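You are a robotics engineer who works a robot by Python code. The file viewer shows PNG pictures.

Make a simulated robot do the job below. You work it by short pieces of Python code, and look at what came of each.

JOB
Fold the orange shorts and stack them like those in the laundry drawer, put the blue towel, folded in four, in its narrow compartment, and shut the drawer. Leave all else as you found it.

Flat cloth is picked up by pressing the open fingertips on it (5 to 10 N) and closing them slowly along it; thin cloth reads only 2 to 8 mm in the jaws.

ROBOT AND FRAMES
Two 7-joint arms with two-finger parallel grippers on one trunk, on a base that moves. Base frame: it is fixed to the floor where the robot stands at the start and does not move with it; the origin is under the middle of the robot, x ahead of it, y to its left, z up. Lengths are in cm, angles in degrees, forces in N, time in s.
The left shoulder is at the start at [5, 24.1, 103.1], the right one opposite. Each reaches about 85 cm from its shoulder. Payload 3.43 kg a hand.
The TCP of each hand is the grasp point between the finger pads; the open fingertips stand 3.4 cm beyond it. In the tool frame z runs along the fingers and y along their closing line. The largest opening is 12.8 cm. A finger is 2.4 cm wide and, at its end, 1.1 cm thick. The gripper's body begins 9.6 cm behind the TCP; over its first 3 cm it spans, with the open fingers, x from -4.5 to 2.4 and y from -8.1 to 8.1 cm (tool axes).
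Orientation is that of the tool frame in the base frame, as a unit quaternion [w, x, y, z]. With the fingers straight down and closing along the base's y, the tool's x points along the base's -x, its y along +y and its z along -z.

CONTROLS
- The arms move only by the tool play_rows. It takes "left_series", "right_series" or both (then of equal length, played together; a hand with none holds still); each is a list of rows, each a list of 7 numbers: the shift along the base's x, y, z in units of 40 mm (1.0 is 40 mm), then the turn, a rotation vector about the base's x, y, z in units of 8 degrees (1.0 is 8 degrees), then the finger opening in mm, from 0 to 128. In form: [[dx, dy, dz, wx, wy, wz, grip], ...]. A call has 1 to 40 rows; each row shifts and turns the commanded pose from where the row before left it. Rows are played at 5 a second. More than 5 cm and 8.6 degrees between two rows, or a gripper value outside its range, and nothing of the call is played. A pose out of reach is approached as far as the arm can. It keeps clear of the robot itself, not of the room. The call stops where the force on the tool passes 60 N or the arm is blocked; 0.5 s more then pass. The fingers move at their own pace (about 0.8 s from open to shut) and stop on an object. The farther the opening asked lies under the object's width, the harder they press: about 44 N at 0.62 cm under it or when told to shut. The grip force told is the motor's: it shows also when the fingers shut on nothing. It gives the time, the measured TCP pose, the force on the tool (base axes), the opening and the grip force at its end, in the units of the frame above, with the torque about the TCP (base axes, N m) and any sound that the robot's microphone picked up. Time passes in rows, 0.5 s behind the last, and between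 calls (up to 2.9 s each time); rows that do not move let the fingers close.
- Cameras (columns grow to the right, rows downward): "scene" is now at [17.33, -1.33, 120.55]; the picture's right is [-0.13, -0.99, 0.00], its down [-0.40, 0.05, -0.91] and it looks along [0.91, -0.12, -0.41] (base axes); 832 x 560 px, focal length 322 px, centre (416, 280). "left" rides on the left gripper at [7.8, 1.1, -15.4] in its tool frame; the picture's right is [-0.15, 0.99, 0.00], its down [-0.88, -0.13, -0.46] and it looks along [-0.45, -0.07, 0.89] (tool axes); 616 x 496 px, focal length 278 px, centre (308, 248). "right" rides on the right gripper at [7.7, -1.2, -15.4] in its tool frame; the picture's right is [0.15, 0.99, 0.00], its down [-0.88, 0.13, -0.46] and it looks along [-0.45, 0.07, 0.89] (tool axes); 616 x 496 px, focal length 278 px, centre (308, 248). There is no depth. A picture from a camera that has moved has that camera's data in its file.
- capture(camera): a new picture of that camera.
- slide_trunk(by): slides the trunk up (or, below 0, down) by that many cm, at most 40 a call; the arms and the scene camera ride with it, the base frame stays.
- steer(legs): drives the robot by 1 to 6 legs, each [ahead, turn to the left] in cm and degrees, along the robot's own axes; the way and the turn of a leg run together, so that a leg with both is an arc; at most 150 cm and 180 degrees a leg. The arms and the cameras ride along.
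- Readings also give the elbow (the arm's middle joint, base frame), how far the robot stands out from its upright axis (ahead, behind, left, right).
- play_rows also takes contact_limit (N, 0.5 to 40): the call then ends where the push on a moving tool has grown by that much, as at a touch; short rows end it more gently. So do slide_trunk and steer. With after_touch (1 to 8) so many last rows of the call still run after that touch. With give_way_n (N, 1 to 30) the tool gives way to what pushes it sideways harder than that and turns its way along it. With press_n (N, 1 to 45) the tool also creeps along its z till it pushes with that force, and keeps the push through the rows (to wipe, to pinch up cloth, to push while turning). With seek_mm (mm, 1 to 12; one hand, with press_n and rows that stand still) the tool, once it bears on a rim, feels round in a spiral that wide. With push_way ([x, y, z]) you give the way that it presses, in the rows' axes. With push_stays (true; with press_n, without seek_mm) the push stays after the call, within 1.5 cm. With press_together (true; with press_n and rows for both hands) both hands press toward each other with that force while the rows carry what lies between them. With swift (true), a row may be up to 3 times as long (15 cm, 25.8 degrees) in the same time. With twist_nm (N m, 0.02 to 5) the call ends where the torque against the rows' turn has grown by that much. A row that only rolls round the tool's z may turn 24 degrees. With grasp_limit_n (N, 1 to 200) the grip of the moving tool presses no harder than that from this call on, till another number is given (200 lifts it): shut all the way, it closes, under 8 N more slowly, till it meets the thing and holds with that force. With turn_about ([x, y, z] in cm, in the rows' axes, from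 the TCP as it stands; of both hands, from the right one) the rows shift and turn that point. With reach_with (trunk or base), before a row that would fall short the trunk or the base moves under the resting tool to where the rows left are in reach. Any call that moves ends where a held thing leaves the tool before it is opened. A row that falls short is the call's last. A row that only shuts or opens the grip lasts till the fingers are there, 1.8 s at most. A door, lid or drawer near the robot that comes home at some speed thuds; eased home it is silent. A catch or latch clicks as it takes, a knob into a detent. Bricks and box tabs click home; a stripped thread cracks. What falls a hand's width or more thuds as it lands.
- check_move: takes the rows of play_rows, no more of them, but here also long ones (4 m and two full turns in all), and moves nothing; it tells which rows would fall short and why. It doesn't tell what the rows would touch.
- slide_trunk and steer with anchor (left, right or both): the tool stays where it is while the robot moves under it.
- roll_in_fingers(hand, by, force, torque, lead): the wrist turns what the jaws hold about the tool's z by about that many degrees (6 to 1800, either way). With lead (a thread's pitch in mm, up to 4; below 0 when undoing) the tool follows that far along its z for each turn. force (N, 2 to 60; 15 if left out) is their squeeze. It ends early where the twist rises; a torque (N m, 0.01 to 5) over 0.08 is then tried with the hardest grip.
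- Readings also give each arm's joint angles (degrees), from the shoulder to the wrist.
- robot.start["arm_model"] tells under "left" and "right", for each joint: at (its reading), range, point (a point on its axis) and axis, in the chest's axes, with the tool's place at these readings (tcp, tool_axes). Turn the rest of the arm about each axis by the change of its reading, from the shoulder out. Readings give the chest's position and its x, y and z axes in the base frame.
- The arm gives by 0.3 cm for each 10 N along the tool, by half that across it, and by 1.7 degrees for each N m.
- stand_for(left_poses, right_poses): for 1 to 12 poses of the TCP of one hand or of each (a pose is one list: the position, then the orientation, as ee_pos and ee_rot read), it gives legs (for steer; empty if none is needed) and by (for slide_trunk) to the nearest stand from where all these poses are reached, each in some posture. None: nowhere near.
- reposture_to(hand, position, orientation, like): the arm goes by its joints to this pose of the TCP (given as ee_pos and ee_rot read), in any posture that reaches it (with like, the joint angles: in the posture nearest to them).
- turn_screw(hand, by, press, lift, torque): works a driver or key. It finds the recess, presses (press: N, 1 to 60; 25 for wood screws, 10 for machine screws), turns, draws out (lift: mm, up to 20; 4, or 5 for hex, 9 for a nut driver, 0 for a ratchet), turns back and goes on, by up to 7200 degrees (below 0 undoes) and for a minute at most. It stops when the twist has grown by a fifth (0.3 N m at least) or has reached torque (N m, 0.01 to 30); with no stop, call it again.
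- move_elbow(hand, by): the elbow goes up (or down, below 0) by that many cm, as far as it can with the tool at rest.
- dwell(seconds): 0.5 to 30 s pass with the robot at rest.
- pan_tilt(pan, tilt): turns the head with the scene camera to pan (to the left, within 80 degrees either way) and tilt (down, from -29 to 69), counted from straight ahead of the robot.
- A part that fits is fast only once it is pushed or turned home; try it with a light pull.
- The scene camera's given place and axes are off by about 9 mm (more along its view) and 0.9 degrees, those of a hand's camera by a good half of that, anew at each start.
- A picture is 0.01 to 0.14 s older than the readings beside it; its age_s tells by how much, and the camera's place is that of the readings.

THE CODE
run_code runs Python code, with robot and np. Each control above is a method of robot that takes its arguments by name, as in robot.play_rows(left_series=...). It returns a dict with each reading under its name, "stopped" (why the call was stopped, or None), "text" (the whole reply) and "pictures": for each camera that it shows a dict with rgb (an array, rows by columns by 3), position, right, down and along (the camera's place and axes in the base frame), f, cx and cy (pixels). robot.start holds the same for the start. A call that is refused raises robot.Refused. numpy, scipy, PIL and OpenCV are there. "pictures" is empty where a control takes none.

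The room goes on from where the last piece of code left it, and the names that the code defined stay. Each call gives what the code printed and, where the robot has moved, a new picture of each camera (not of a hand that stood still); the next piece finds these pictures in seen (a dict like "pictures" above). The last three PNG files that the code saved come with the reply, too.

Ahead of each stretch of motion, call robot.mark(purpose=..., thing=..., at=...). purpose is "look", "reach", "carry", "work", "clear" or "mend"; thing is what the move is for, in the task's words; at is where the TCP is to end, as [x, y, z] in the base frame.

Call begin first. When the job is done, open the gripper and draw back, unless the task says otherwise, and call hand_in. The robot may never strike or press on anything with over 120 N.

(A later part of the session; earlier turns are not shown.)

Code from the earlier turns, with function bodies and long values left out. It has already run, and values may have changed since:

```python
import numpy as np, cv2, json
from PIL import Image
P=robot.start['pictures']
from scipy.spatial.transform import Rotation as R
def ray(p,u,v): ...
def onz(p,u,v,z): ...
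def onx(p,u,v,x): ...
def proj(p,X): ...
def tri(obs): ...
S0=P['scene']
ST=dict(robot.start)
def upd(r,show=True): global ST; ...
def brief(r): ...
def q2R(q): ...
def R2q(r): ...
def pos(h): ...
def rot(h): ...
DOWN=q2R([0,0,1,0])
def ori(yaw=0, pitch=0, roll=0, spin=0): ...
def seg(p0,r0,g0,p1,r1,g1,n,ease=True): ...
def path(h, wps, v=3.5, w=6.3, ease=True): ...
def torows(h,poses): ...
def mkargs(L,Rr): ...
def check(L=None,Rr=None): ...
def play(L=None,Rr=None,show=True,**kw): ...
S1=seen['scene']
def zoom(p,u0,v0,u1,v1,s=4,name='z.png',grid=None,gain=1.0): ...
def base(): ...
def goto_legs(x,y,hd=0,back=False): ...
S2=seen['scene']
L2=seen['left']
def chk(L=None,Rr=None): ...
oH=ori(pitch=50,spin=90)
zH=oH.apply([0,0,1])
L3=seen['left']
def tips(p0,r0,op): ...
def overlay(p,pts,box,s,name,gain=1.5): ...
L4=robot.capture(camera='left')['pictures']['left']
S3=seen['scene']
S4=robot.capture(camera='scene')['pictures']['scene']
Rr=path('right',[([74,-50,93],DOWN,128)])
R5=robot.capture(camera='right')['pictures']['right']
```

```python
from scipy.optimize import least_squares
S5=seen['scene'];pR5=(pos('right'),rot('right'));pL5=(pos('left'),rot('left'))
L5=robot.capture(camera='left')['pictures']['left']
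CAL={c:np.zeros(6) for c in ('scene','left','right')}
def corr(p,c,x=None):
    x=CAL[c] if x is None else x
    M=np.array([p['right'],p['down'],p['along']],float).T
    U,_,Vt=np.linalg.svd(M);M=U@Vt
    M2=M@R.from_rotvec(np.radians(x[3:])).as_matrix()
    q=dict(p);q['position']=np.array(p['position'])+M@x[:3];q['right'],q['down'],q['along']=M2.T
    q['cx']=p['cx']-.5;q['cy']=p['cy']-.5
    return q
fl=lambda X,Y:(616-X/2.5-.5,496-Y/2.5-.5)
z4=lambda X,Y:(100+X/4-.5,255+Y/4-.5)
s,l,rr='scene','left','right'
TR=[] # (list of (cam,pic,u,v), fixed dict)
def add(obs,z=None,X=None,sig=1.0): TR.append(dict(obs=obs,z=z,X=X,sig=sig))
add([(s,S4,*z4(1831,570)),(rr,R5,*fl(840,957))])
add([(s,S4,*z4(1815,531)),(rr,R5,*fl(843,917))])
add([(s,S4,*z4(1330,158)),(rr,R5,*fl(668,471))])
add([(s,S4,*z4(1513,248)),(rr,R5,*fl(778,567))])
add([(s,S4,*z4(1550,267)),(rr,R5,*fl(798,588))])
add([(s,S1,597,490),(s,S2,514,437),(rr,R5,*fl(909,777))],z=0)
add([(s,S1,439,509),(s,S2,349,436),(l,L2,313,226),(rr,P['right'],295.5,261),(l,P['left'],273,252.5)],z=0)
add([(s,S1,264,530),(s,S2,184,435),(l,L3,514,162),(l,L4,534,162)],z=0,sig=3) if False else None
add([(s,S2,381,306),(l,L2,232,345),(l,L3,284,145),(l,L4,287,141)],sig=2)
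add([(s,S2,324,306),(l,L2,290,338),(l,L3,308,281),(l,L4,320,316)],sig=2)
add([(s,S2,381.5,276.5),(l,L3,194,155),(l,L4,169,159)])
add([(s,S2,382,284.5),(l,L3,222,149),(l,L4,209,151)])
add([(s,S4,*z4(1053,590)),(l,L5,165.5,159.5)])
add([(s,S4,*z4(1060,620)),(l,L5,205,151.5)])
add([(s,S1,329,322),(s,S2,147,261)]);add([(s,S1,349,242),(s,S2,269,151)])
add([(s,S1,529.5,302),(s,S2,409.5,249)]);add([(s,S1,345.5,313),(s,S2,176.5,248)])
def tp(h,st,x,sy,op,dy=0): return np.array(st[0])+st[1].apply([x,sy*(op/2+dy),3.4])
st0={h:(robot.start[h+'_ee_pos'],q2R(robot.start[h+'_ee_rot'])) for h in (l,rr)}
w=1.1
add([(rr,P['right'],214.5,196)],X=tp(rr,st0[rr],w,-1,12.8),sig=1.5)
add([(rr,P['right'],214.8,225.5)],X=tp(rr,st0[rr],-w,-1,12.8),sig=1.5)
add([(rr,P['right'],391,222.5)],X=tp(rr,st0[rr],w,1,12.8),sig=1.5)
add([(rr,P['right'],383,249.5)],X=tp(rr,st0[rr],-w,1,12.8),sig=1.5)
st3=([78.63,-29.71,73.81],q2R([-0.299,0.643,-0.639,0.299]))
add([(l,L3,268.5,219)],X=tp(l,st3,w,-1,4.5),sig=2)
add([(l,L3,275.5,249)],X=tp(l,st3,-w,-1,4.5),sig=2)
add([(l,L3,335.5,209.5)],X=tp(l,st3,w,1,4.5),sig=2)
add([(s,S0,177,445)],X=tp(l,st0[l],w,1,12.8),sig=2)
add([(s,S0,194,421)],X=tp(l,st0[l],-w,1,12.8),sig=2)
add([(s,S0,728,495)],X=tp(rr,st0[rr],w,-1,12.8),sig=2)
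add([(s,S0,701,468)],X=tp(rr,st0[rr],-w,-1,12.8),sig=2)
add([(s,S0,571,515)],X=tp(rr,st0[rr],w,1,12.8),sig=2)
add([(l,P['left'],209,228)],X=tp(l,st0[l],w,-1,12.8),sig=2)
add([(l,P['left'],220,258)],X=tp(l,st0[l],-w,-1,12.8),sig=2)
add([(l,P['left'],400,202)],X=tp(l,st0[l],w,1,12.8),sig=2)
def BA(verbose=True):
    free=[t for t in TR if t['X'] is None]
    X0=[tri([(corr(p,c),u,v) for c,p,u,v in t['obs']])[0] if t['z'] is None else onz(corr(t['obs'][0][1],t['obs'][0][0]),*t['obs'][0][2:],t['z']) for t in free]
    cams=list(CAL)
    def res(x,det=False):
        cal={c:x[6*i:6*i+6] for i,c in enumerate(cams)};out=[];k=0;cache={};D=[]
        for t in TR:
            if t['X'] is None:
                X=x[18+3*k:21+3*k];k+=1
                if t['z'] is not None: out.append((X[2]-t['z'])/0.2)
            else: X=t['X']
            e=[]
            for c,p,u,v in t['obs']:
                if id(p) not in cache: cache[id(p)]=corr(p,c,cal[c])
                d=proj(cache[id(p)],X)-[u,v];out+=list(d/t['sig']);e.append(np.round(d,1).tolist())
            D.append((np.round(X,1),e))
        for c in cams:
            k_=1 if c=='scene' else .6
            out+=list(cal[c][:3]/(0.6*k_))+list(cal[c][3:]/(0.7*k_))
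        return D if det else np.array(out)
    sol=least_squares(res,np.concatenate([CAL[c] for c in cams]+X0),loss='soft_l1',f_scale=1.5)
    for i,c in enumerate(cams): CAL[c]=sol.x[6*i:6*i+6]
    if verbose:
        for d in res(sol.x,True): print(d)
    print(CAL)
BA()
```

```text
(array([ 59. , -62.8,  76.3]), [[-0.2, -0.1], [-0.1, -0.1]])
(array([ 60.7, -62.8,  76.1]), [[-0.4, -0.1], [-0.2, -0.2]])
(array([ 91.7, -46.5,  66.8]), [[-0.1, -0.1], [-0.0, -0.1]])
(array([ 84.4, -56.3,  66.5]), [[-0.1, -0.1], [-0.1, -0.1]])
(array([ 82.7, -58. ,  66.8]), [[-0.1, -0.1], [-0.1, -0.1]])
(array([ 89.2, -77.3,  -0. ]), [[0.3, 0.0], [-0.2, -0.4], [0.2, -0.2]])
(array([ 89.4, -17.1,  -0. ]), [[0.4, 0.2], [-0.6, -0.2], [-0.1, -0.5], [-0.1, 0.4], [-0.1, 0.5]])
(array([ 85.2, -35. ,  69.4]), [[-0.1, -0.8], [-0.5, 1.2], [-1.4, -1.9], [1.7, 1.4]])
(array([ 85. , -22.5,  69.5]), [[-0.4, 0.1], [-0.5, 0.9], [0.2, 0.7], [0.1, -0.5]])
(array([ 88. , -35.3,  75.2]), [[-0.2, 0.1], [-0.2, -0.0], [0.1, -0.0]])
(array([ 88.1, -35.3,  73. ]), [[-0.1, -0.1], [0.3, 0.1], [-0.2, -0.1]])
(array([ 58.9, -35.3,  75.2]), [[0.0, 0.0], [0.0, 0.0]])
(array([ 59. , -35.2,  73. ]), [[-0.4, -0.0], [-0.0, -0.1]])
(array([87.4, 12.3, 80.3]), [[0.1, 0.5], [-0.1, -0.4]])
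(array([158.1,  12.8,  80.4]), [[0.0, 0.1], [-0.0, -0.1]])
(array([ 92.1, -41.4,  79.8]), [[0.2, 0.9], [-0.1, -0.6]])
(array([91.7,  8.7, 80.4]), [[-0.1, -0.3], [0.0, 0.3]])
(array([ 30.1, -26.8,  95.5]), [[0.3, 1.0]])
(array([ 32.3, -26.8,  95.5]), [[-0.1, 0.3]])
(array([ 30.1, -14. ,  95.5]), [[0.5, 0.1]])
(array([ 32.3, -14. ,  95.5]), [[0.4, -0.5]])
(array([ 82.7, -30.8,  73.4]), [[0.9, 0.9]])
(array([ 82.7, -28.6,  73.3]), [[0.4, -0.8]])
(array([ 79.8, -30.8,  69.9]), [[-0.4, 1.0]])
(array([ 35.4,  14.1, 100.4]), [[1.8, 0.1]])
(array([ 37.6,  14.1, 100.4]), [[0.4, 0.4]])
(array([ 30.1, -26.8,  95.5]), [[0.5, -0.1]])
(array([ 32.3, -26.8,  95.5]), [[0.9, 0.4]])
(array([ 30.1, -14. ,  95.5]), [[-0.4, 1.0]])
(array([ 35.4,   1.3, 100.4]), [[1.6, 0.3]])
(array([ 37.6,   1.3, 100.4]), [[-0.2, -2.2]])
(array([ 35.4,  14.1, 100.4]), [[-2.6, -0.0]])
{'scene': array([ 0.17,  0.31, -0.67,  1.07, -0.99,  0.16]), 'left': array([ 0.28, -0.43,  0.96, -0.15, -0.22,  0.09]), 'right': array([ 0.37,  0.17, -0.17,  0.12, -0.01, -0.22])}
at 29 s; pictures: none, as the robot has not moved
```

```python
def ortho(p,z,xr,yr,s=14,gain=1.6,name=None,grid=5,lines=True):
    # picture: up=+x, left=+y
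    xs=np.arange(xr[1],xr[0],-1/s);ys=np.arange(yr[1],yr[0],-1/s)
    Y,X=np.meshgrid(ys,xs);uv=proj(p,np.stack([X,Y,np.full_like(X,z)],-1)).astype(np.float32)
    im=cv2.remap(p['rgb'],uv[...,0],uv[...,1],cv2.INTER_CUBIC)
    im=np.ascontiguousarray(np.clip(im*float(gain),0,255).astype(np.uint8))
    ov=im.copy()
    for x in range(int(np.ceil(xr[0]/grid))*grid,int(xr[1])+1,grid):
        r_=int((xr[1]-x)*s)
        if lines: cv2.line(ov,(0,r_),(im.shape[1],r_),(0,255,255),1)
    for y in range(int(np.ceil(yr[0]/grid))*grid,int(yr[1])+1,grid):
        c_=int((yr[1]-y)*s)
        if lines: cv2.line(ov,(c_,0),(c_,im.shape[0]),(0,255,255),1)
    im=cv2.addWeighted(im,.75,ov,.25,0)
    for x in range(int(np.ceil(xr[0]/grid))*grid,int(xr[1])+1,grid):
        cv2.putText(im,str(x),(2,int((xr[1]-x)*s)+4),0,0.45,(0,0,255),1)
    for y in range(int(np.ceil(yr[0]/grid))*grid,int(yr[1])+1,grid):
        cv2.putText(im,str(y),(int((yr[1]-y)*s)-14,12),0,0.45,(0,0,255),1)
    if name: Image.fromarray(im).save(name)
    return im
cS4=corr(S4,'scene');cR5=corr(R5,'right');cS2=corr(S2,'scene');cS1=corr(S1,'scene')
a=ortho(cR5,66.7,(55,100),(-68,10),name='a.png');b=ortho(cS4,66.7,(55,100),(-68,10),name='b.png',gain=2.2)
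ortho(cS2,80,(82,162),(-112,16),s=11,name='c.png')
def line3(obs):
    # line parallel to x seen in two pictures: give y,z
    A=[];b=[]
    for p,u,v in obs:
        o,d=ray(p,u,v);n=np.array([d[2],-d[1]]);n/=np.linalg.norm(n);A.append(n);b.append(n@o[1:])
    return np.linalg.lstsq(np.array(A),np.array(b),rcond=None)[0]
print('divider foot right',line3([(cS4,*z4(800,512)),(cR5,*fl(200,775))]))
print('divider top',line3([(cS4,*z4(728,515)),(cR5,*fl(115,755))]))
print('left wall foot',line3([(cS4,*z4(325,505)),(cR5,*fl(5,570))]))
print('right wall top',line3([(cS4,*z4(1722,520)),(cR5,*fl(795,880))]))
print('shorts left edge',line3([(cS4,*z4(930,518)),(cR5,*fl(290,755))]))
for z in (62,63,64):
    print(z,onz(cS4,*z4(800,512),z),onz(cR5,*fl(200,775),z),onz(cS4,*z4(325,505),z),onz(cS4,*z4(1628,520),z))
```

```text
divider foot right [-20.62  64.5 ]
divider top [-20.16  70.44]
left wall foot [ 2.22 64.71]
right wall top [-60.43  73.97]
shorts left edge [-27.6  66.8]
62 [ 70.74 -19.54  62.  ] [ 64.09 -18.48  62.  ] [71.18  4.56 62.  ] [ 70.24 -60.45  62.  ]
63 [ 70.09 -19.97  63.  ] [ 63.96 -19.33  63.  ] [70.51  3.69 63.  ] [ 69.6  -60.14  63.  ]
64 [ 69.43 -20.4   64.  ] [ 63.83 -20.19  64.  ] [69.85  2.83 64.  ] [ 68.95 -59.84  64.  ]
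at 29 s; pictures: a.png, b.png, c.png
```

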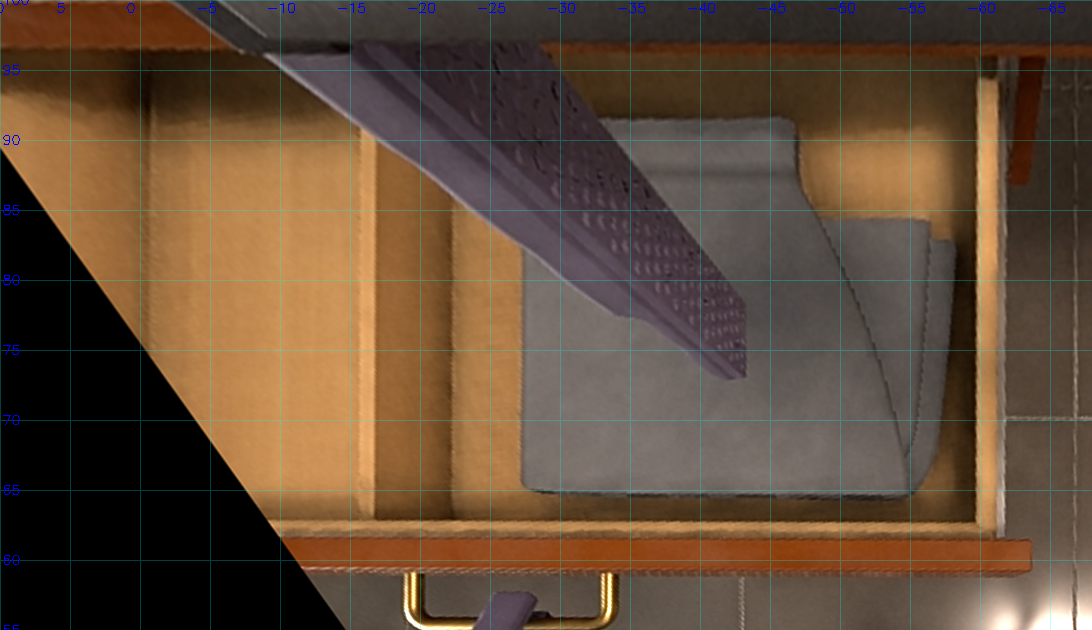

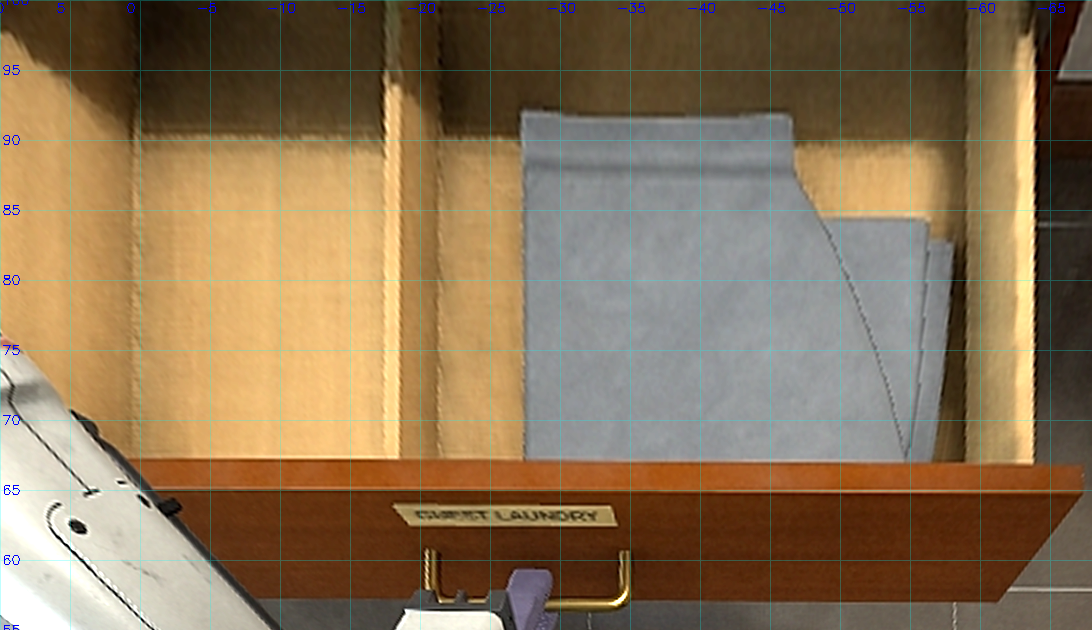

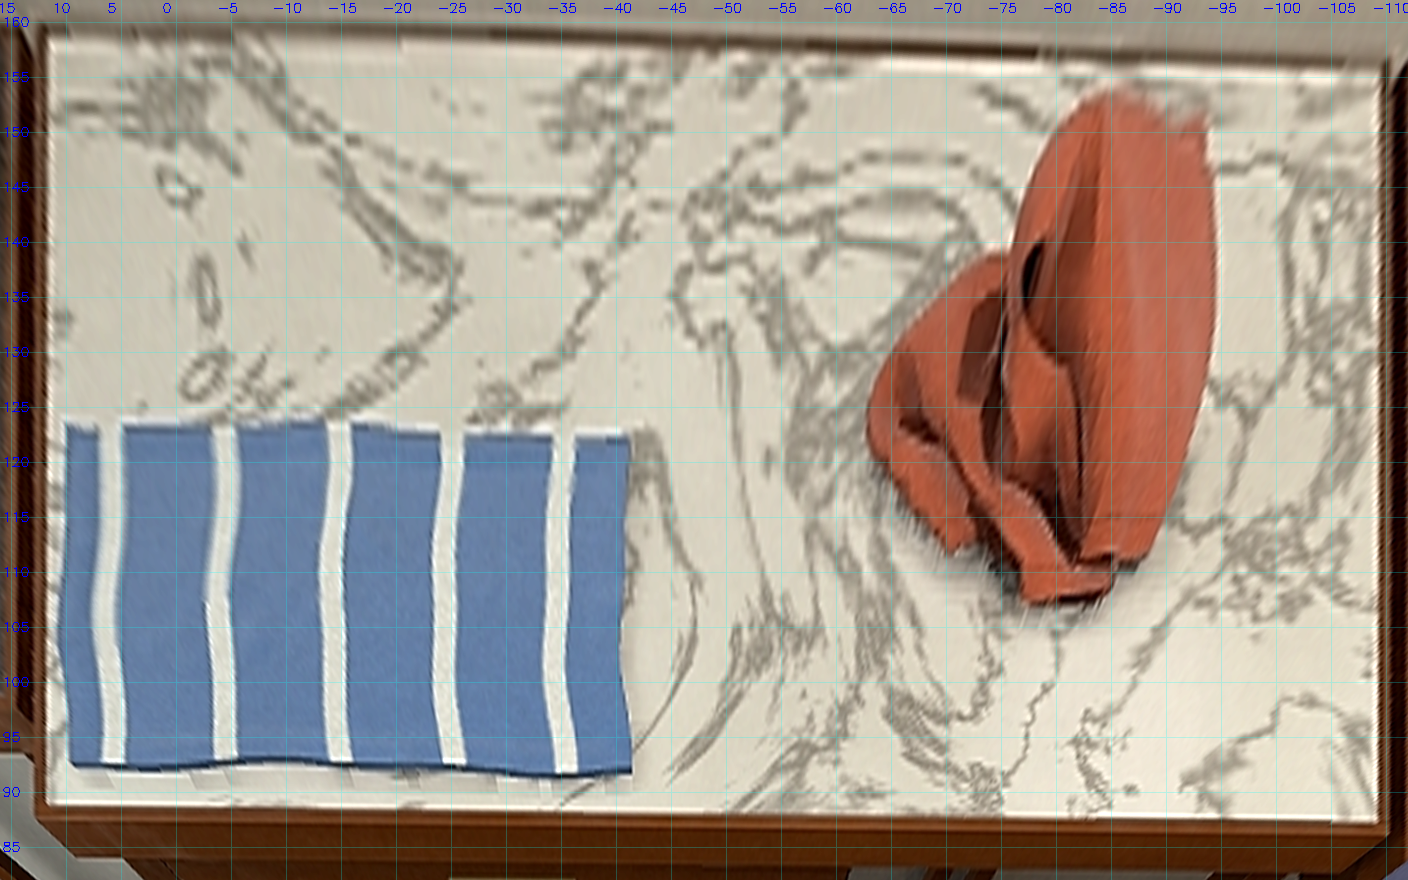

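```python
AM=robot.start['arm_model']
def fk(h,q):
    m=AM[h];Rm=np.eye(3);t=np.zeros(3);pts=[]
    for i in range(7):
        a=np.array(m['axis'][i]);a=a/np.linalg.norm(a);p=np.array(m['point'][i])
        pts.append(Rm@p+t)
        Ri=R.from_rotvec(a*np.radians(q[i]-m['at'][i])).as_matrix()
        t=t+Rm@(p-Ri@p);Rm=Rm@Ri
    return Rm@np.array(m['tcp'])+t,R.from_matrix(Rm@np.array(m['tool_axes']).T),np.array(pts)
def chest(): return np.array(ST['chest position']),np.array(ST['chest axes']).T
def fkw(h,q):
    c,A=chest();p,r,pts=fk(h,q);return c+A@p,R.from_matrix(A)*r,pts@A.T+c
for h in ('left','right'):
    p,r,pts=fkw(h,ST[h+'_joint angles']);print(p,pos(h),np.degrees((r*rot(h).inv()).magnitude()),pts[3],ST[h+'_elbow'])
def ik(h,p,r,q0,c=None,A=None,wq=0.002):
    if c is None: c,A=chest()
    pl=A.T@(np.array(p)-c);rl=R.from_matrix(A.T)*r;rg=np.array(AM[h]['range'])
    def f(q):
        a,b,_=fk(h,q);return np.concatenate([a-pl,np.degrees((b*rl.inv()).as_rotvec())*.3,(q-q0)*wq])
    s=least_squares(f,np.clip(q0,rg[:,0]+1,rg[:,1]-1),bounds=(rg[:,0],rg[:,1]))
    return s.x,np.linalg.norm(s.fun[:6])
ql=np.array([129.7,69.5,-96.2,121.8,-61.0,108.5,-123.6]);print(fk('left',ql)[0],fk('left',ql)[2][3])
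import itertools
for sg in itertools.product((1,-1),repeat=4):
    q=ql*np.array([1,1,sg[0],1,sg[1],sg[2],sg[3]]);p,r,pts=fk('right',q)
    if np.linalg.norm(p-[32,-30,-5])<3: print(q,p,R2q(r))
print(ST['stands out'])
```

```text
[ 54.13 -29.01  70.84] [ 54.09 -29.05  70.84] 0.07626863623687435 [ 54.04 -14.16 104.45] [54.0, -14.2, 104.5]
[ 65.49 -59.01  94.75] [ 65.52 -59.02  94.75] 0.11558373869548176 [ 47.9  -83.08 113.75] [47.8, -83.1, 113.8]
[31.97 30.   -5.22] [14.93 52.45  7.96]
[ 129.7   69.5  -96.2  121.8  -61.   108.5 -123.6] [ 31.97 -30.01  -5.22] [-0.00010227295608966379, 0.0005427449514303336, 0.9999998456746336, -6.015703628822714e-05]
[129.7  69.5 -96.2 121.8 -61.  108.5 123.6] [ 31.97 -30.    -5.22] [0.00010645310785129242, 0.832620761699782, -0.5538435276736491, -5.204054732337364e-05]
[52.0, 28.0, 36.0, 46.0]
at 29 s; pictures: none, as the robot has not moved
```

```python
p0=pos('left')
L=path('left',[([81.0,p0[1],p0[2]],oH,0,14)]);Rr=path('right',[([52,-80,98],DOWN,128,10)])
t=chk(L,Rr);print(t)
if t.startswith('every'):
    robot.mark(purpose='work',thing='laundry drawer',at=[83.4,-29.1,70.8])
    r=play(L,Rr)
    if not r['stopped']:
        r=play(path('left',[([84.2,p0[1],p0[2]],None,0,8)],ease=False),contact_limit=12)
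```

```text
every row is in reach
t 32.9 stopped None base [18.52, -43.54, -0.2] trunk [-20.3, 19.8]
   left [79.83, -29.07, 70.88] [0.293, -0.641, 0.646, -0.293] F [-11.7, 1.4, 1.5] op 0.96 gf 43.8 J [93.7, 27.2, -126.6, 97.4, -152.4, 53.6, 17.4]
   right [52.04, -79.98, 98.02] [0.0, 0.003, 1.0, 0.002] F [1.1, -0.3, -0.1] op 12.8 gf 0.0 J [-34.4, 106.0, 63.6, 113.8, -65.2, 109.1, -139.3]
   extra: ["left joints allow a turn about the tool's z of: [210.0, -190.0]", "right joints allow a turn about the tool's z of: [340.0, -30.0]"]
t 35.3 stopped stopped in row 8 (left hand): the force on the tool changed by as much as was asked; the commanded pose now lies on the row's line, as far along as the tool got base [18.54, -43.54, -0.2] trunk [-20.1, 20.0]
   left [83.34, -29.06, 70.87] [0.292, -0.641, 0.647, -0.293] F [-4.8, 1.1, 2.1] op 0.96 gf 44.2 J [92.7, 24.9, -125.5, 88.8, -148.9, 48.4, 12.8]
   right [52.07, -80.01, 97.99] [0.0, 0.003, 1.0, 0.002] F [0.2, 0.3, -0.8] op 12.8 gf 0.1 J [-34.4, 106.0, 63.7, 113.8, -65.2, 109.1, -139.3]
   extra: ["left joints allow a turn about the tool's z of: [200.0, -200.0]", 'heard: click', "stopped in row 8 (left hand): the force on the tool changed by as much as was asked; the commanded pose now lies on the row's line, as far along as the tool got"]
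at 35 s; pictures: scene, right, left
```

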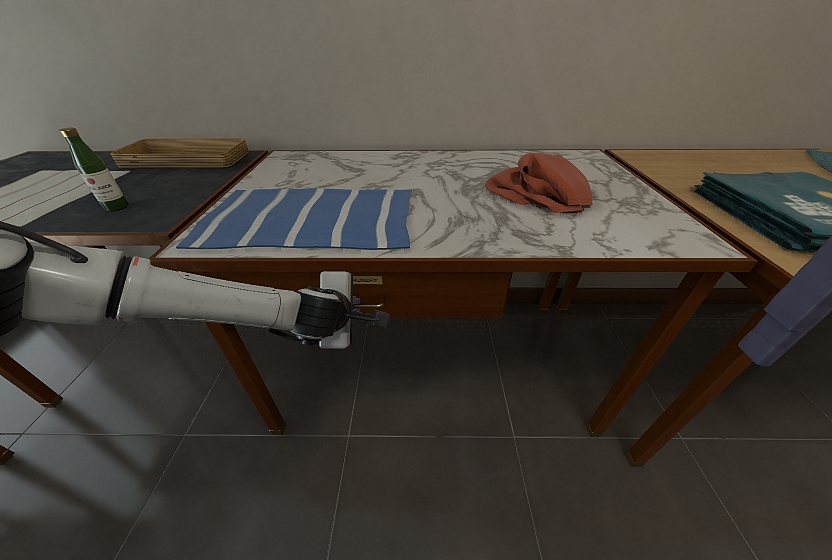

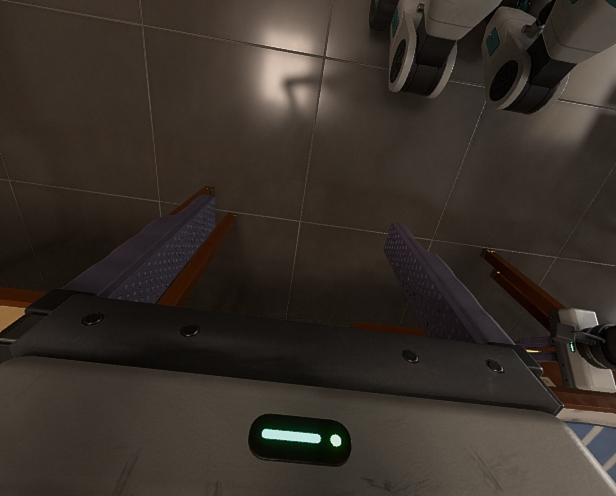

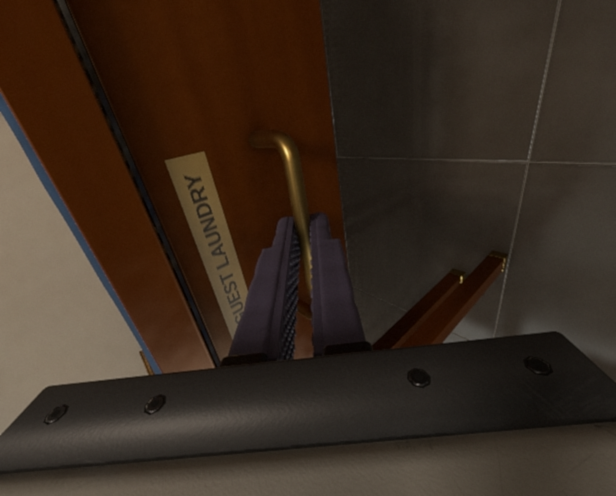

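```python
p0=pos('left')
L=path('left',[(None,None,34,2),(p0-zH*8,oH,50,3),([52,-12,98],DOWN,128)])
t=chk(L);print(t)
if t.startswith('every'):
    robot.mark(purpose='clear',thing='laundry drawer handle',at=[52,-12,98])
    r=play(L)
    robot.mark(purpose='reach',thing='orange shorts',at=[52,-75.5,98])
    try:
        r=upd(robot.reposture_to(hand='right',position=[52,-75.5,98],orientation=[0,0,1,0],like=[129.7,69.5,-96.2,121.8,-61.0,108.5,-123.6]))
    except robot.Refused as e: print('refused',e)
```

```text
every row is in reach
t 41.0 stopped None base [18.52, -43.54, -0.2] trunk [-20.1, 20.0]
   left [52.05, -12.06, 98.08] [-0.004, -0.004, 1.0, -0.006] F [0.1, -0.8, -0.2] op 12.76 gf 0.1 J [145.0, 67.8, -115.9, 117.1, -60.0, 103.9, -130.8]
   right [52.09, -80.0, 98.01] [0.0, 0.003, 1.0, 0.002] F [0.9, 0.1, -1.3] op 12.8 gf 0.0 J [-34.4, 106.0, 63.7, 113.8, -65.2, 109.1, -139.3]
   extra: ["left joints allow a turn about the tool's z of: [40.0, -310.0]"]
t 46.8 stopped None base [18.52, -43.54, -0.2] trunk [-20.1, 20.0]
   left [52.05, -12.08, 98.13] [-0.004, -0.005, 1.0, -0.006] F [0.7, -1.3, 0.0] op 12.76 gf 0.1 J [145.3, 67.7, -116.2, 117.0, -59.9, 103.9, -130.7]
   right [52.04, -75.5, 97.97] [0.0, -0.001, 1.0, 0.0] F [-0.1, -1.1, -1.0] op 12.8 gf 0.0 J [124.0, 70.0, -91.4, 117.0, -64.6, 111.2, -128.6]
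at 47 s; pictures: scene, right, left
```

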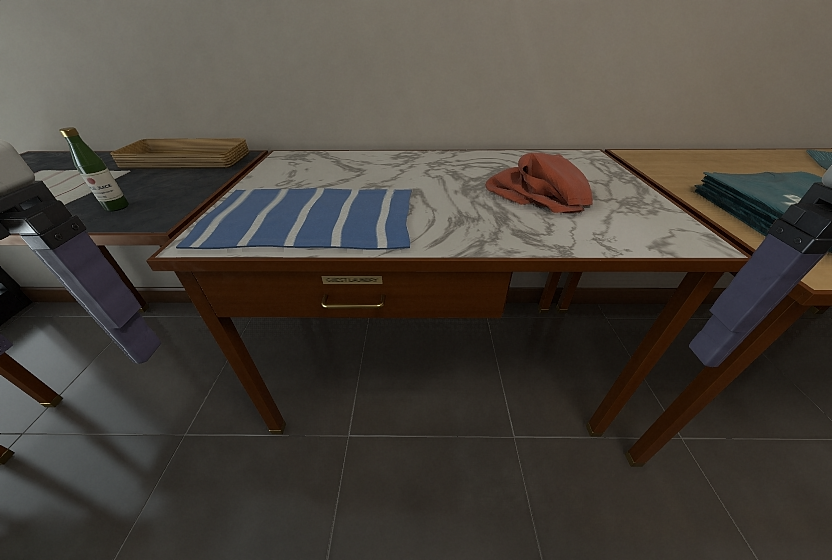

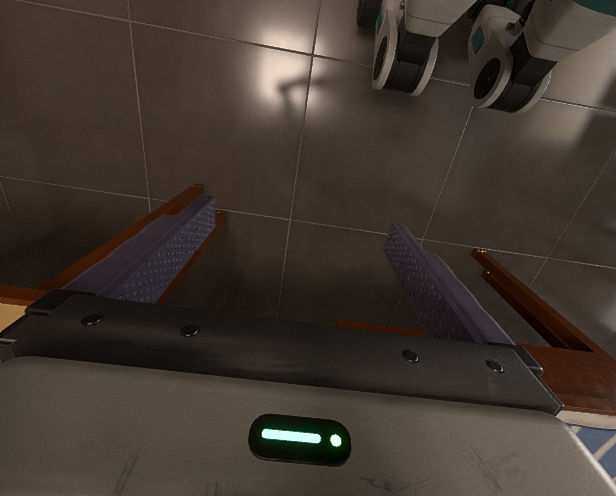

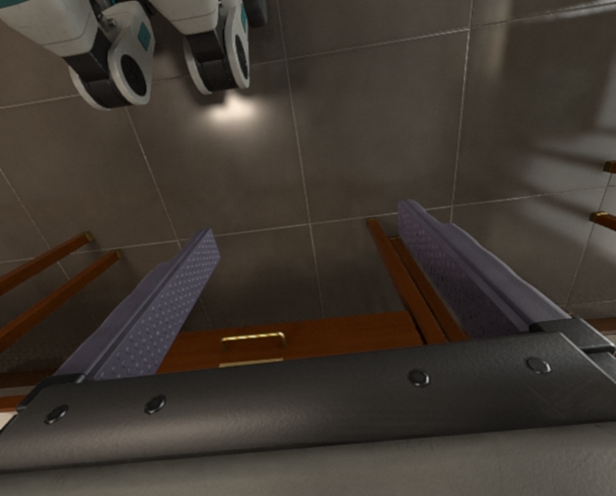

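```python
cl=corr(seen['left'],'left');cr=corr(seen['right'],'right')
print('wheel fronts',tri([(cl,125,106),(cr,405,92)])[0]-[*base()[:2],0],tri([(cl,222,91),(cr,512,110)])[0]-[*base()[:2],0])
robot.mark(purpose='reach',thing='orange shorts',at=[90,-107,114])
r=upd(robot.slide_trunk(by=16))
legs=goto_legs(57,-75);print(legs)
r=upd(robot.steer(legs=legs))
r=upd(robot.pan_tilt(pan=0,tilt=52))
```

```text
wheel fronts [ 19.62 -10.84  39.38] [19.86 13.62 42.34]
t 49.4 stopped None base [18.53, -43.54, -0.2] trunk [-36.1, 4.0]
   left [52.09, -12.08, 114.03] [-0.005, -0.005, 1.0, -0.006] F [-0.5, -0.4, -0.8] op 12.76 gf 0.0 J [144.6, 67.8, -115.7, 117.1, -60.1, 103.8, -130.6]
   right [52.04, -75.5, 113.87] [0.0, 0.0, 1.0, 0.0] F [0.6, -0.5, -0.7] op 12.8 gf 0.0 J [124.1, 70.1, -91.8, 117.2, -64.7, 110.9, -128.7]
[[0, -39.075616483871784], [49.69579962129596, 0], [0, 39.2756164838718]]
t 56.1 stopped None base [56.03, -75.12, -1.6] trunk [-36.2, 3.9]
   left [90.47, -44.71, 114.11] [-0.004, 0.005, 1.0, -0.006] F [-0.1, 0.3, -0.5] op 12.76 gf 0.0 J [144.6, 67.9, -115.4, 117.1, -60.1, 104.0, -130.6]
   right [89.11, -108.14, 113.92] [0.0, 0.01, 1.0, 0.0] F [0.4, 0.7, -0.6] op 12.8 gf 0.0 J [124.0, 70.1, -91.6, 117.1, -64.7, 111.1, -128.6]
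t 57.2 stopped None base [56.03, -75.12, -1.6] trunk [-36.2, 3.9]
   left [90.45, -44.67, 114.1] [-0.004, 0.005, 1.0, -0.006] F [-0.2, 0.4, -0.7] op 12.76 gf 0.0 J [144.6, 67.9, -115.5, 117.1, -60.1, 104.0, -130.6]
   right [89.12, -108.09, 113.93] [0.0, 0.01, 1.0, 0.0] F [0.3, 0.6, -0.5] op 12.8 gf 0.2 J [124.0, 70.1, -91.6, 117.1, -64.7, 111.1, -128.6]
at 57 s; pictures: scene, right, left
```

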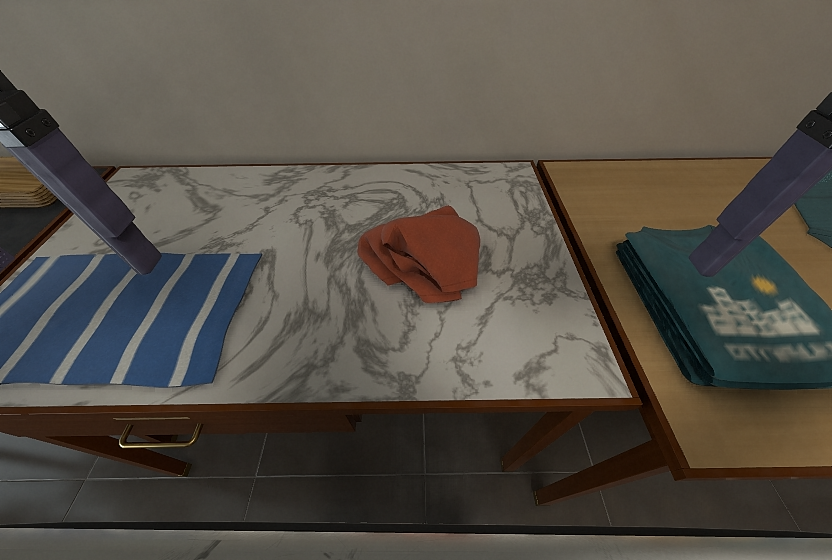

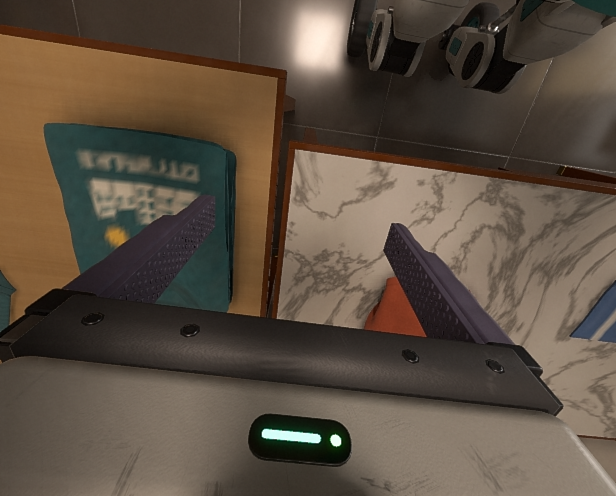

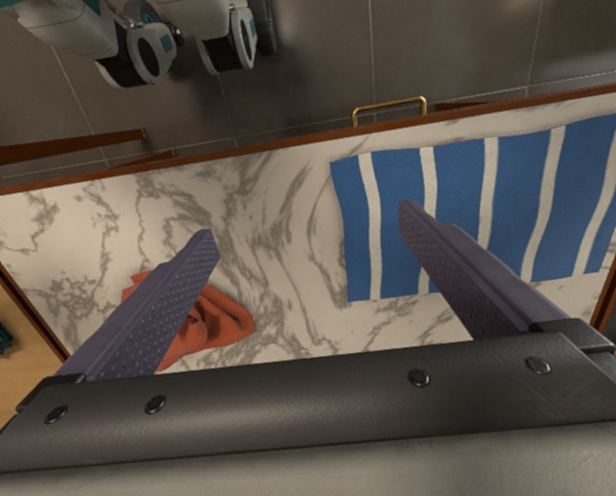

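```python
S6=seen['scene'];L6=seen['left'];R6=seen['right']
zoom(S6,345,190,495,320,10,grid=10,gain=1.9,name='a.png')
zoom(L6,110,255,270,380,8,grid=10,gain=1.6,name='b.png')
cS6=corr(S6,'scene');cL6=corr(L6,'left');cR6=corr(R6,'right')
a=ortho(cS6,80,(82,140),(-115,-20),s=8,lines=False);b=ortho(cL6,80,(82,140),(-115,-20),s=8,lines=False);c=ortho(cR6,80,(82,140),(-115,-20),s=8,lines=False);d=ortho(cS2,80,(82,140),(-115,-20),s=8,lines=False)
Image.fromarray(np.vstack([np.hstack([a,b]),np.hstack([c,d])])).save('c.png')
```

```text
at 57 s; pictures: a.png, b.png, c.png
```

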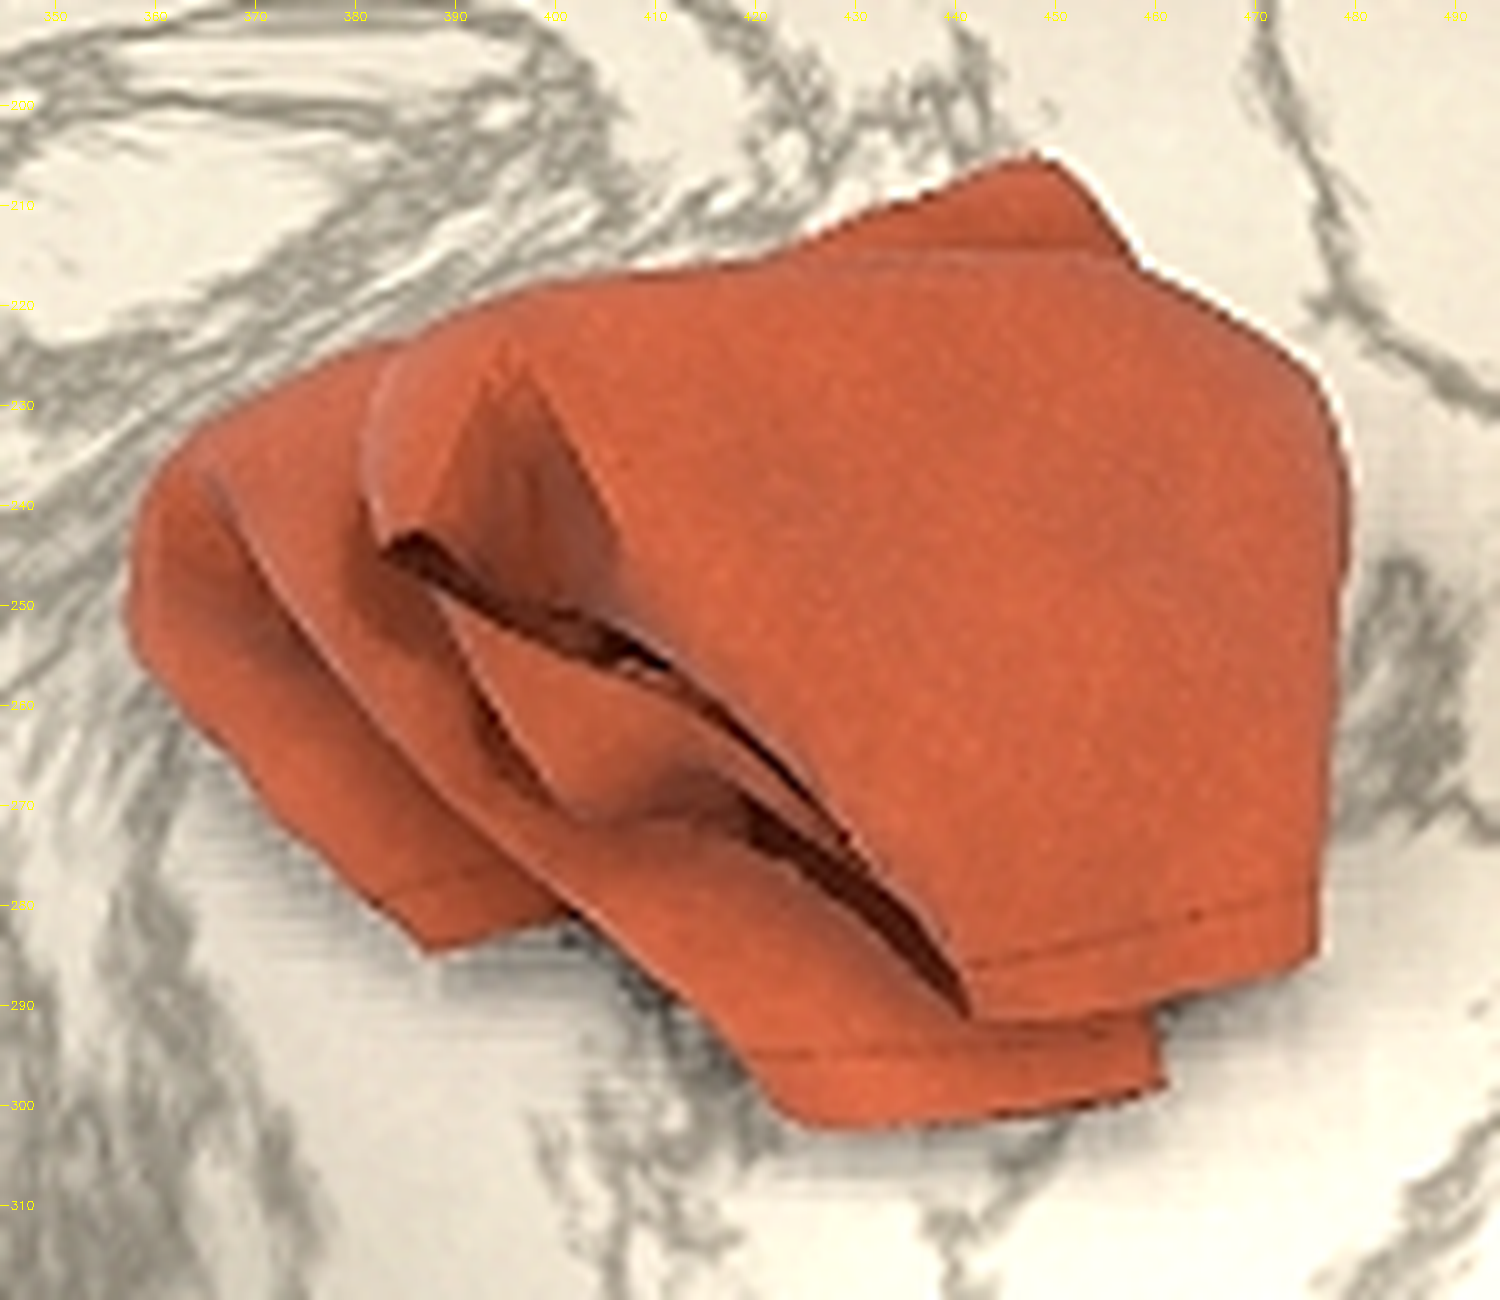

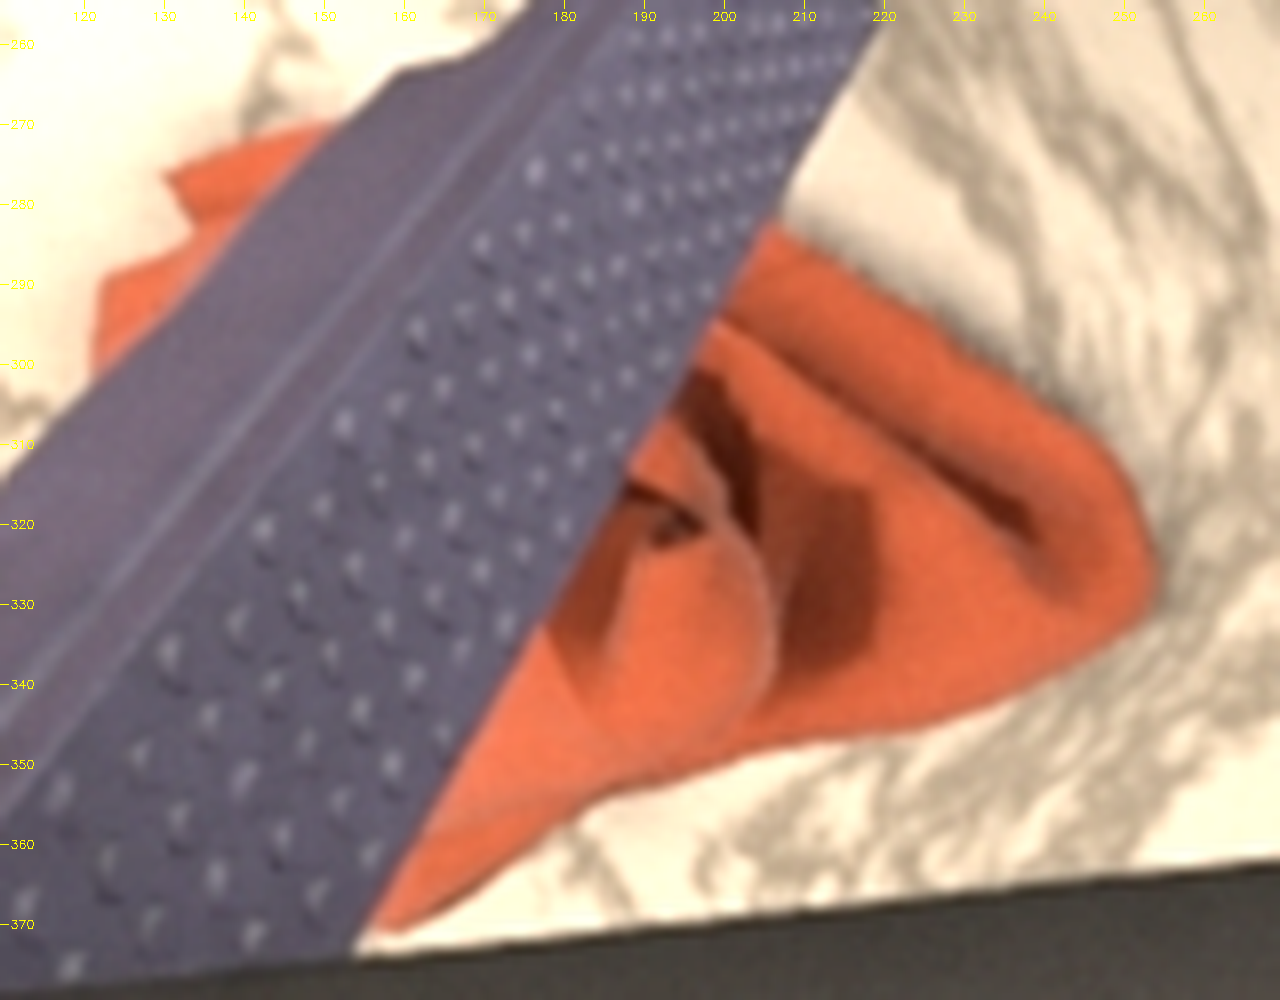

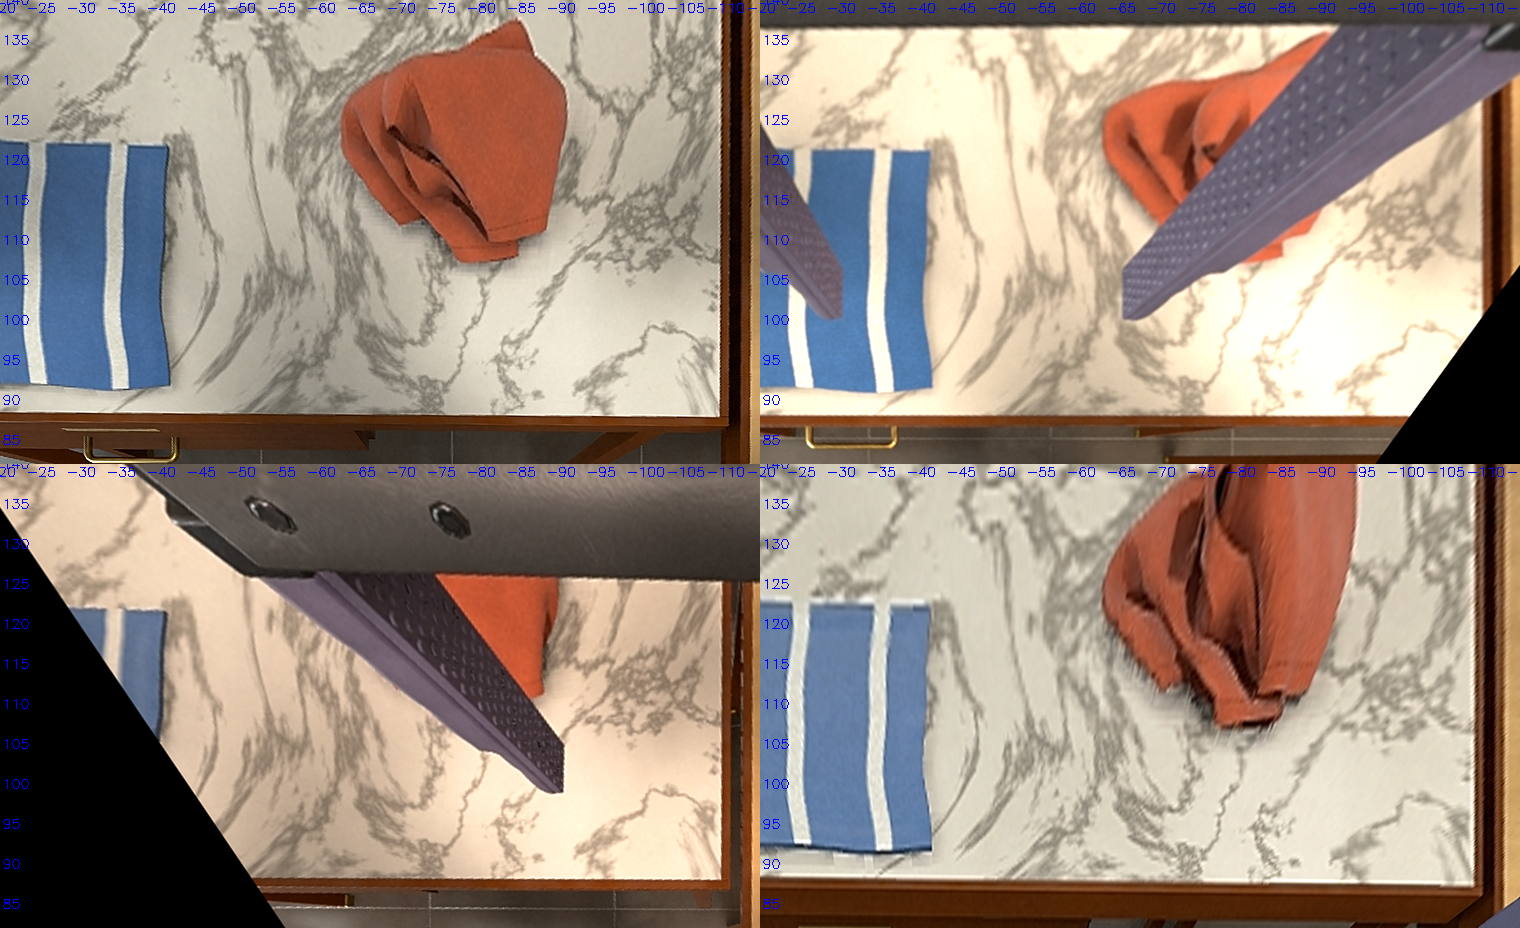

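```python
def raw_ortho(p,z,xr,yr,s):
    xs=np.arange(xr[1],xr[0],-1/s);ys=np.arange(yr[1],yr[0],-1/s)
    Y,X=np.meshgrid(ys,xs);uv=proj(p,np.stack([X,Y,np.full_like(X,z)],-1)).astype(np.float32)
    return cv2.remap(p['rgb'],uv[...,0],uv[...,1],cv2.INTER_CUBIC)
def marble_tracks(ref,others,z=80,pts=None,hw=4,sr=1.5,thr=0.8):
    out=[];s_=8
    for (x,y) in pts:
        c0=corr(ref[1],ref[0]);t=raw_ortho(c0,z,(x-hw,x+hw),(y-hw,y+hw),s_)
        hs=cv2.cvtColor(t,cv2.COLOR_RGB2HSV)
        if hs[...,1].max()>90 or t.min()<25: continue
        tg=cv2.GaussianBlur(t.mean(2).astype(np.float32),(0,0),1.2)
        if tg.std()<5: continue
        obs=[(ref[0],ref[1],*proj(c0,[x,y,z]))]
        for c,p in others:
            c1=corr(p,c);w_=raw_ortho(c1,z,(x-hw-sr,x+hw+sr),(y-hw-sr,y+hw+sr),s_)
            m=cv2.matchTemplate(cv2.GaussianBlur(w_.mean(2).astype(np.float32),(0,0),1.2),tg,cv2.TM_CCOEFF_NORMED)
            _,mx,_,(j,i)=cv2.minMaxLoc(m)
            if mx>thr and 0<i<m.shape[0]-1 and 0<j<m.shape[1]-1:
                obs.append((c,p,*proj(c1,[x+sr-i/s_,y+sr-j/s_,z])))
        if len(obs)>1: out.append(obs)
    return out
pts=[(x,y) for x in (94,103,114,126,134) for y in (-103,-96,-84,-72,-58,-48)]
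mt=marble_tracks(('scene',S6),[('left',L6),('right',R6),('scene',S2)],pts=pts)
print(len(mt))
n0=len(TR)
for o in mt: add(o)
BA(False)
Z=[tri([(corr(p,c),u,v) for c,p,u,v in o]) for o in mt]
for X,e in Z: print(np.round(X,1),e)
cS6=corr(S6,'scene');cL6=corr(L6,'left');cR6=corr(R6,'right');cS2=corr(S2,'scene')
print('C right',tri([(cS6,476,285),(cS2,591,204.5),(cL6,122.5,289),(cR6,389,277)]))
print('B right',tri([(cS6,461,297.5),(cS2,583,210),(cL6,130,276.5)]))
print('far',tri([(cS6,448,204.5),(cS2,558,155),(cL6,158,371)]))
print('A',tri([(cS6,387.5,284.5),(cS2,521,205)]))
print('dome',tri([(cS6,395,224),(cS2,532,154),(cL6,186,347)]))
print('crotch?',tri([(cS6,385,244),(cS2,525,168),(cL6,194,321)]))
```

```text
22
{'scene': array([ 0.07,  0.37, -0.68,  1.13, -0.9 ,  0.01]), 'left': array([ 0.25, -0.49,  1.01, -0.33, -0.12,  0.23]), 'right': array([ 0.41,  0.16, -0.17,  0.1 , -0.11, -0.38])}
[  94.2 -103.2   79.7] [[-0.1, 0.1], [-0.2, -0.2], [-0.2, -0.2]]
[ 94.2 -96.2  79.7] [[0.0, -0.1], [0.2, -0.3], [-0.1, -0.0], [0.0, -0.2]]
[ 94.1 -84.   79.8] [[-0.2, -0.0], [0.1, 0.0], [-0.1, -0.2], [0.1, -0.1]]
[ 94.  -72.   79.8] [[-0.1, 0.2], [0.1, 0.1], [0.1, 0.2], [0.3, 0.1]]
[ 93.9 -58.   79.9] [[-0.1, 0.4], [-0.2, 0.3], [-0.1, -0.0], [-0.2, -0.1]]
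[ 93.9 -48.   79.9] [[0.1, 0.3], [0.3, 0.1], [0.1, -0.1]]
[ 103.2 -103.2   79.8] [[0.0, -0.1], [0.0, -0.0], [0.0, -0.0]]
[103.2 -96.1  79.7] [[-0.1, -0.1], [0.0, -0.1], [-0.1, 0.0], [0.0, -0.0]]
[103.2 -84.1  79.7] [[0.1, 0.1], [0.2, -0.0], [0.1, -0.1]]
[103.1 -72.   79.8] [[-0.1, 0.2], [-0.0, 0.2], [0.1, -0.0]]
[102.9 -58.   79.9] [[-0.2, 0.3], [0.1, 0.2], [-0.1, 0.1], [0.2, -0.0]]
[103.1 -48.   79.8] [[0.4, -0.1], [0.4, 0.4], [0.4, -0.5], [0.1, -0.1]]
[ 114.3 -103.2   79.7] [[-0.1, 0.0], [0.2, -0.0], [-0.0, -0.0], [0.2, -0.1]]
[114.3 -96.1  79.7] [[-0.0, 0.1], [-0.1, -0.0], [-0.0, -0.1]]
[113.9 -58.   79.9] [[-0.1, 0.3], [0.2, 0.0], [-0.1, 0.1], [0.1, -0.1]]
[113.8 -48.1  80. ] [[0.2, 0.4], [0.1, 0.1], [-0.1, -0.0], [-0.1, -0.3]]
[ 126.5 -103.2   79.7] [[0.0, 0.0], [-0.0, -0.0]]
[126.  -57.9  79.9] [[-0.1, 0.2], [-0.0, 0.3], [0.0, 0.0]]
[125.9 -48.   79.9] [[-0.0, 0.4], [0.1, 0.3], [0.0, -0.0]]
[ 134.5 -103.2   79.7] [[0.1, 0.1], [-0.1, -0.0]]
[134.1 -57.9  79.9] [[-0.0, -0.0], [0.0, 0.0]]
[134.  -48.   79.9] [[0.1, 0.1], [-0.1, -0.1]]
C right (array([110.72, -87.83,  80.59]), [[-0.8, 0.9], [0.5, 0.3], [-0.3, 0.9], [-0.0, 0.3]])
B right (array([107.83, -84.61,  80.61]), [[-0.2, 0.1], [0.4, -0.1], [0.3, 0.1]])
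far (array([127.64, -83.14,  87.81]), [[-0.1, 0.7], [0.4, -0.2], [0.4, 0.5]])
A (array([111.73, -70.02,  80.22]), [[0.4, 0.3], [-0.3, -0.2]])
dome (array([118.22, -72.13,  91.11]), [[0.7, -0.9], [-1.0, -0.1], [-0.6, -1.1]])
crotch? (array([114.66, -70.08,  88.86]), [[0.2, 0.8], [-0.2, -0.2], [-0.1, 0.5]])
at 57 s; pictures: none, as the robot has not moved
```

```python
TZ=79.85
def cap(c):
    p=robot.capture(camera=c)['pictures'][c];q=corr(p,c);q['raw']=p;return q
def flip(p,name,s=2.5,gain=1.3,box=None):
    a=p['rgb']
    Image.fromarray(np.clip(a[::-1,::-1]*float(gain),0,255).astype(np.uint8)).resize((int(616*s),int(496*s)),Image.LANCZOS).save(name)
for tgt,pit in (([120,-86,104],5),([120,-86,104],10),([118,-86,104],10),([116,-86,104],10)):
    Rr=path('right',[(tgt,ori(pitch=pit),128)]);t=chk(None,Rr);print(tgt,pit,t[:150])
    if t.startswith('every'):
        robot.mark(purpose='reach',thing='orange shorts',at=tgt)
        play(None,Rr);break
R7=cap('right');zoom(R7,130,100,470,350,5,name='a.png',grid=20,gain=1.3)
```

```text
[120, -86, 104] 5 every row is in reach
t 60.6 stopped None base [56.03, -75.12, -1.6] trunk [-36.2, 3.9]
   left [90.45, -44.67, 114.1] [-0.004, 0.005, 1.0, -0.006] F [0.6, -1.5, -0.8] op 12.76 gf 0.0 J [144.5, 68.0, -115.5, 117.2, -60.2, 103.9, -130.6]
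   right [119.99, -86.05, 104.04] [0.044, -0.001, 0.999, 0.0] F [0.6, 0.6, 0.3] op 12.8 gf 0.0 J [100.3, 1.3, -96.9, 32.3, -81.3, 90.8, -150.8]
   extra: ["right joints allow a turn about the tool's z of: [320.0, -20.0]"]
at 61 s; pictures: scene, right, a.png
```

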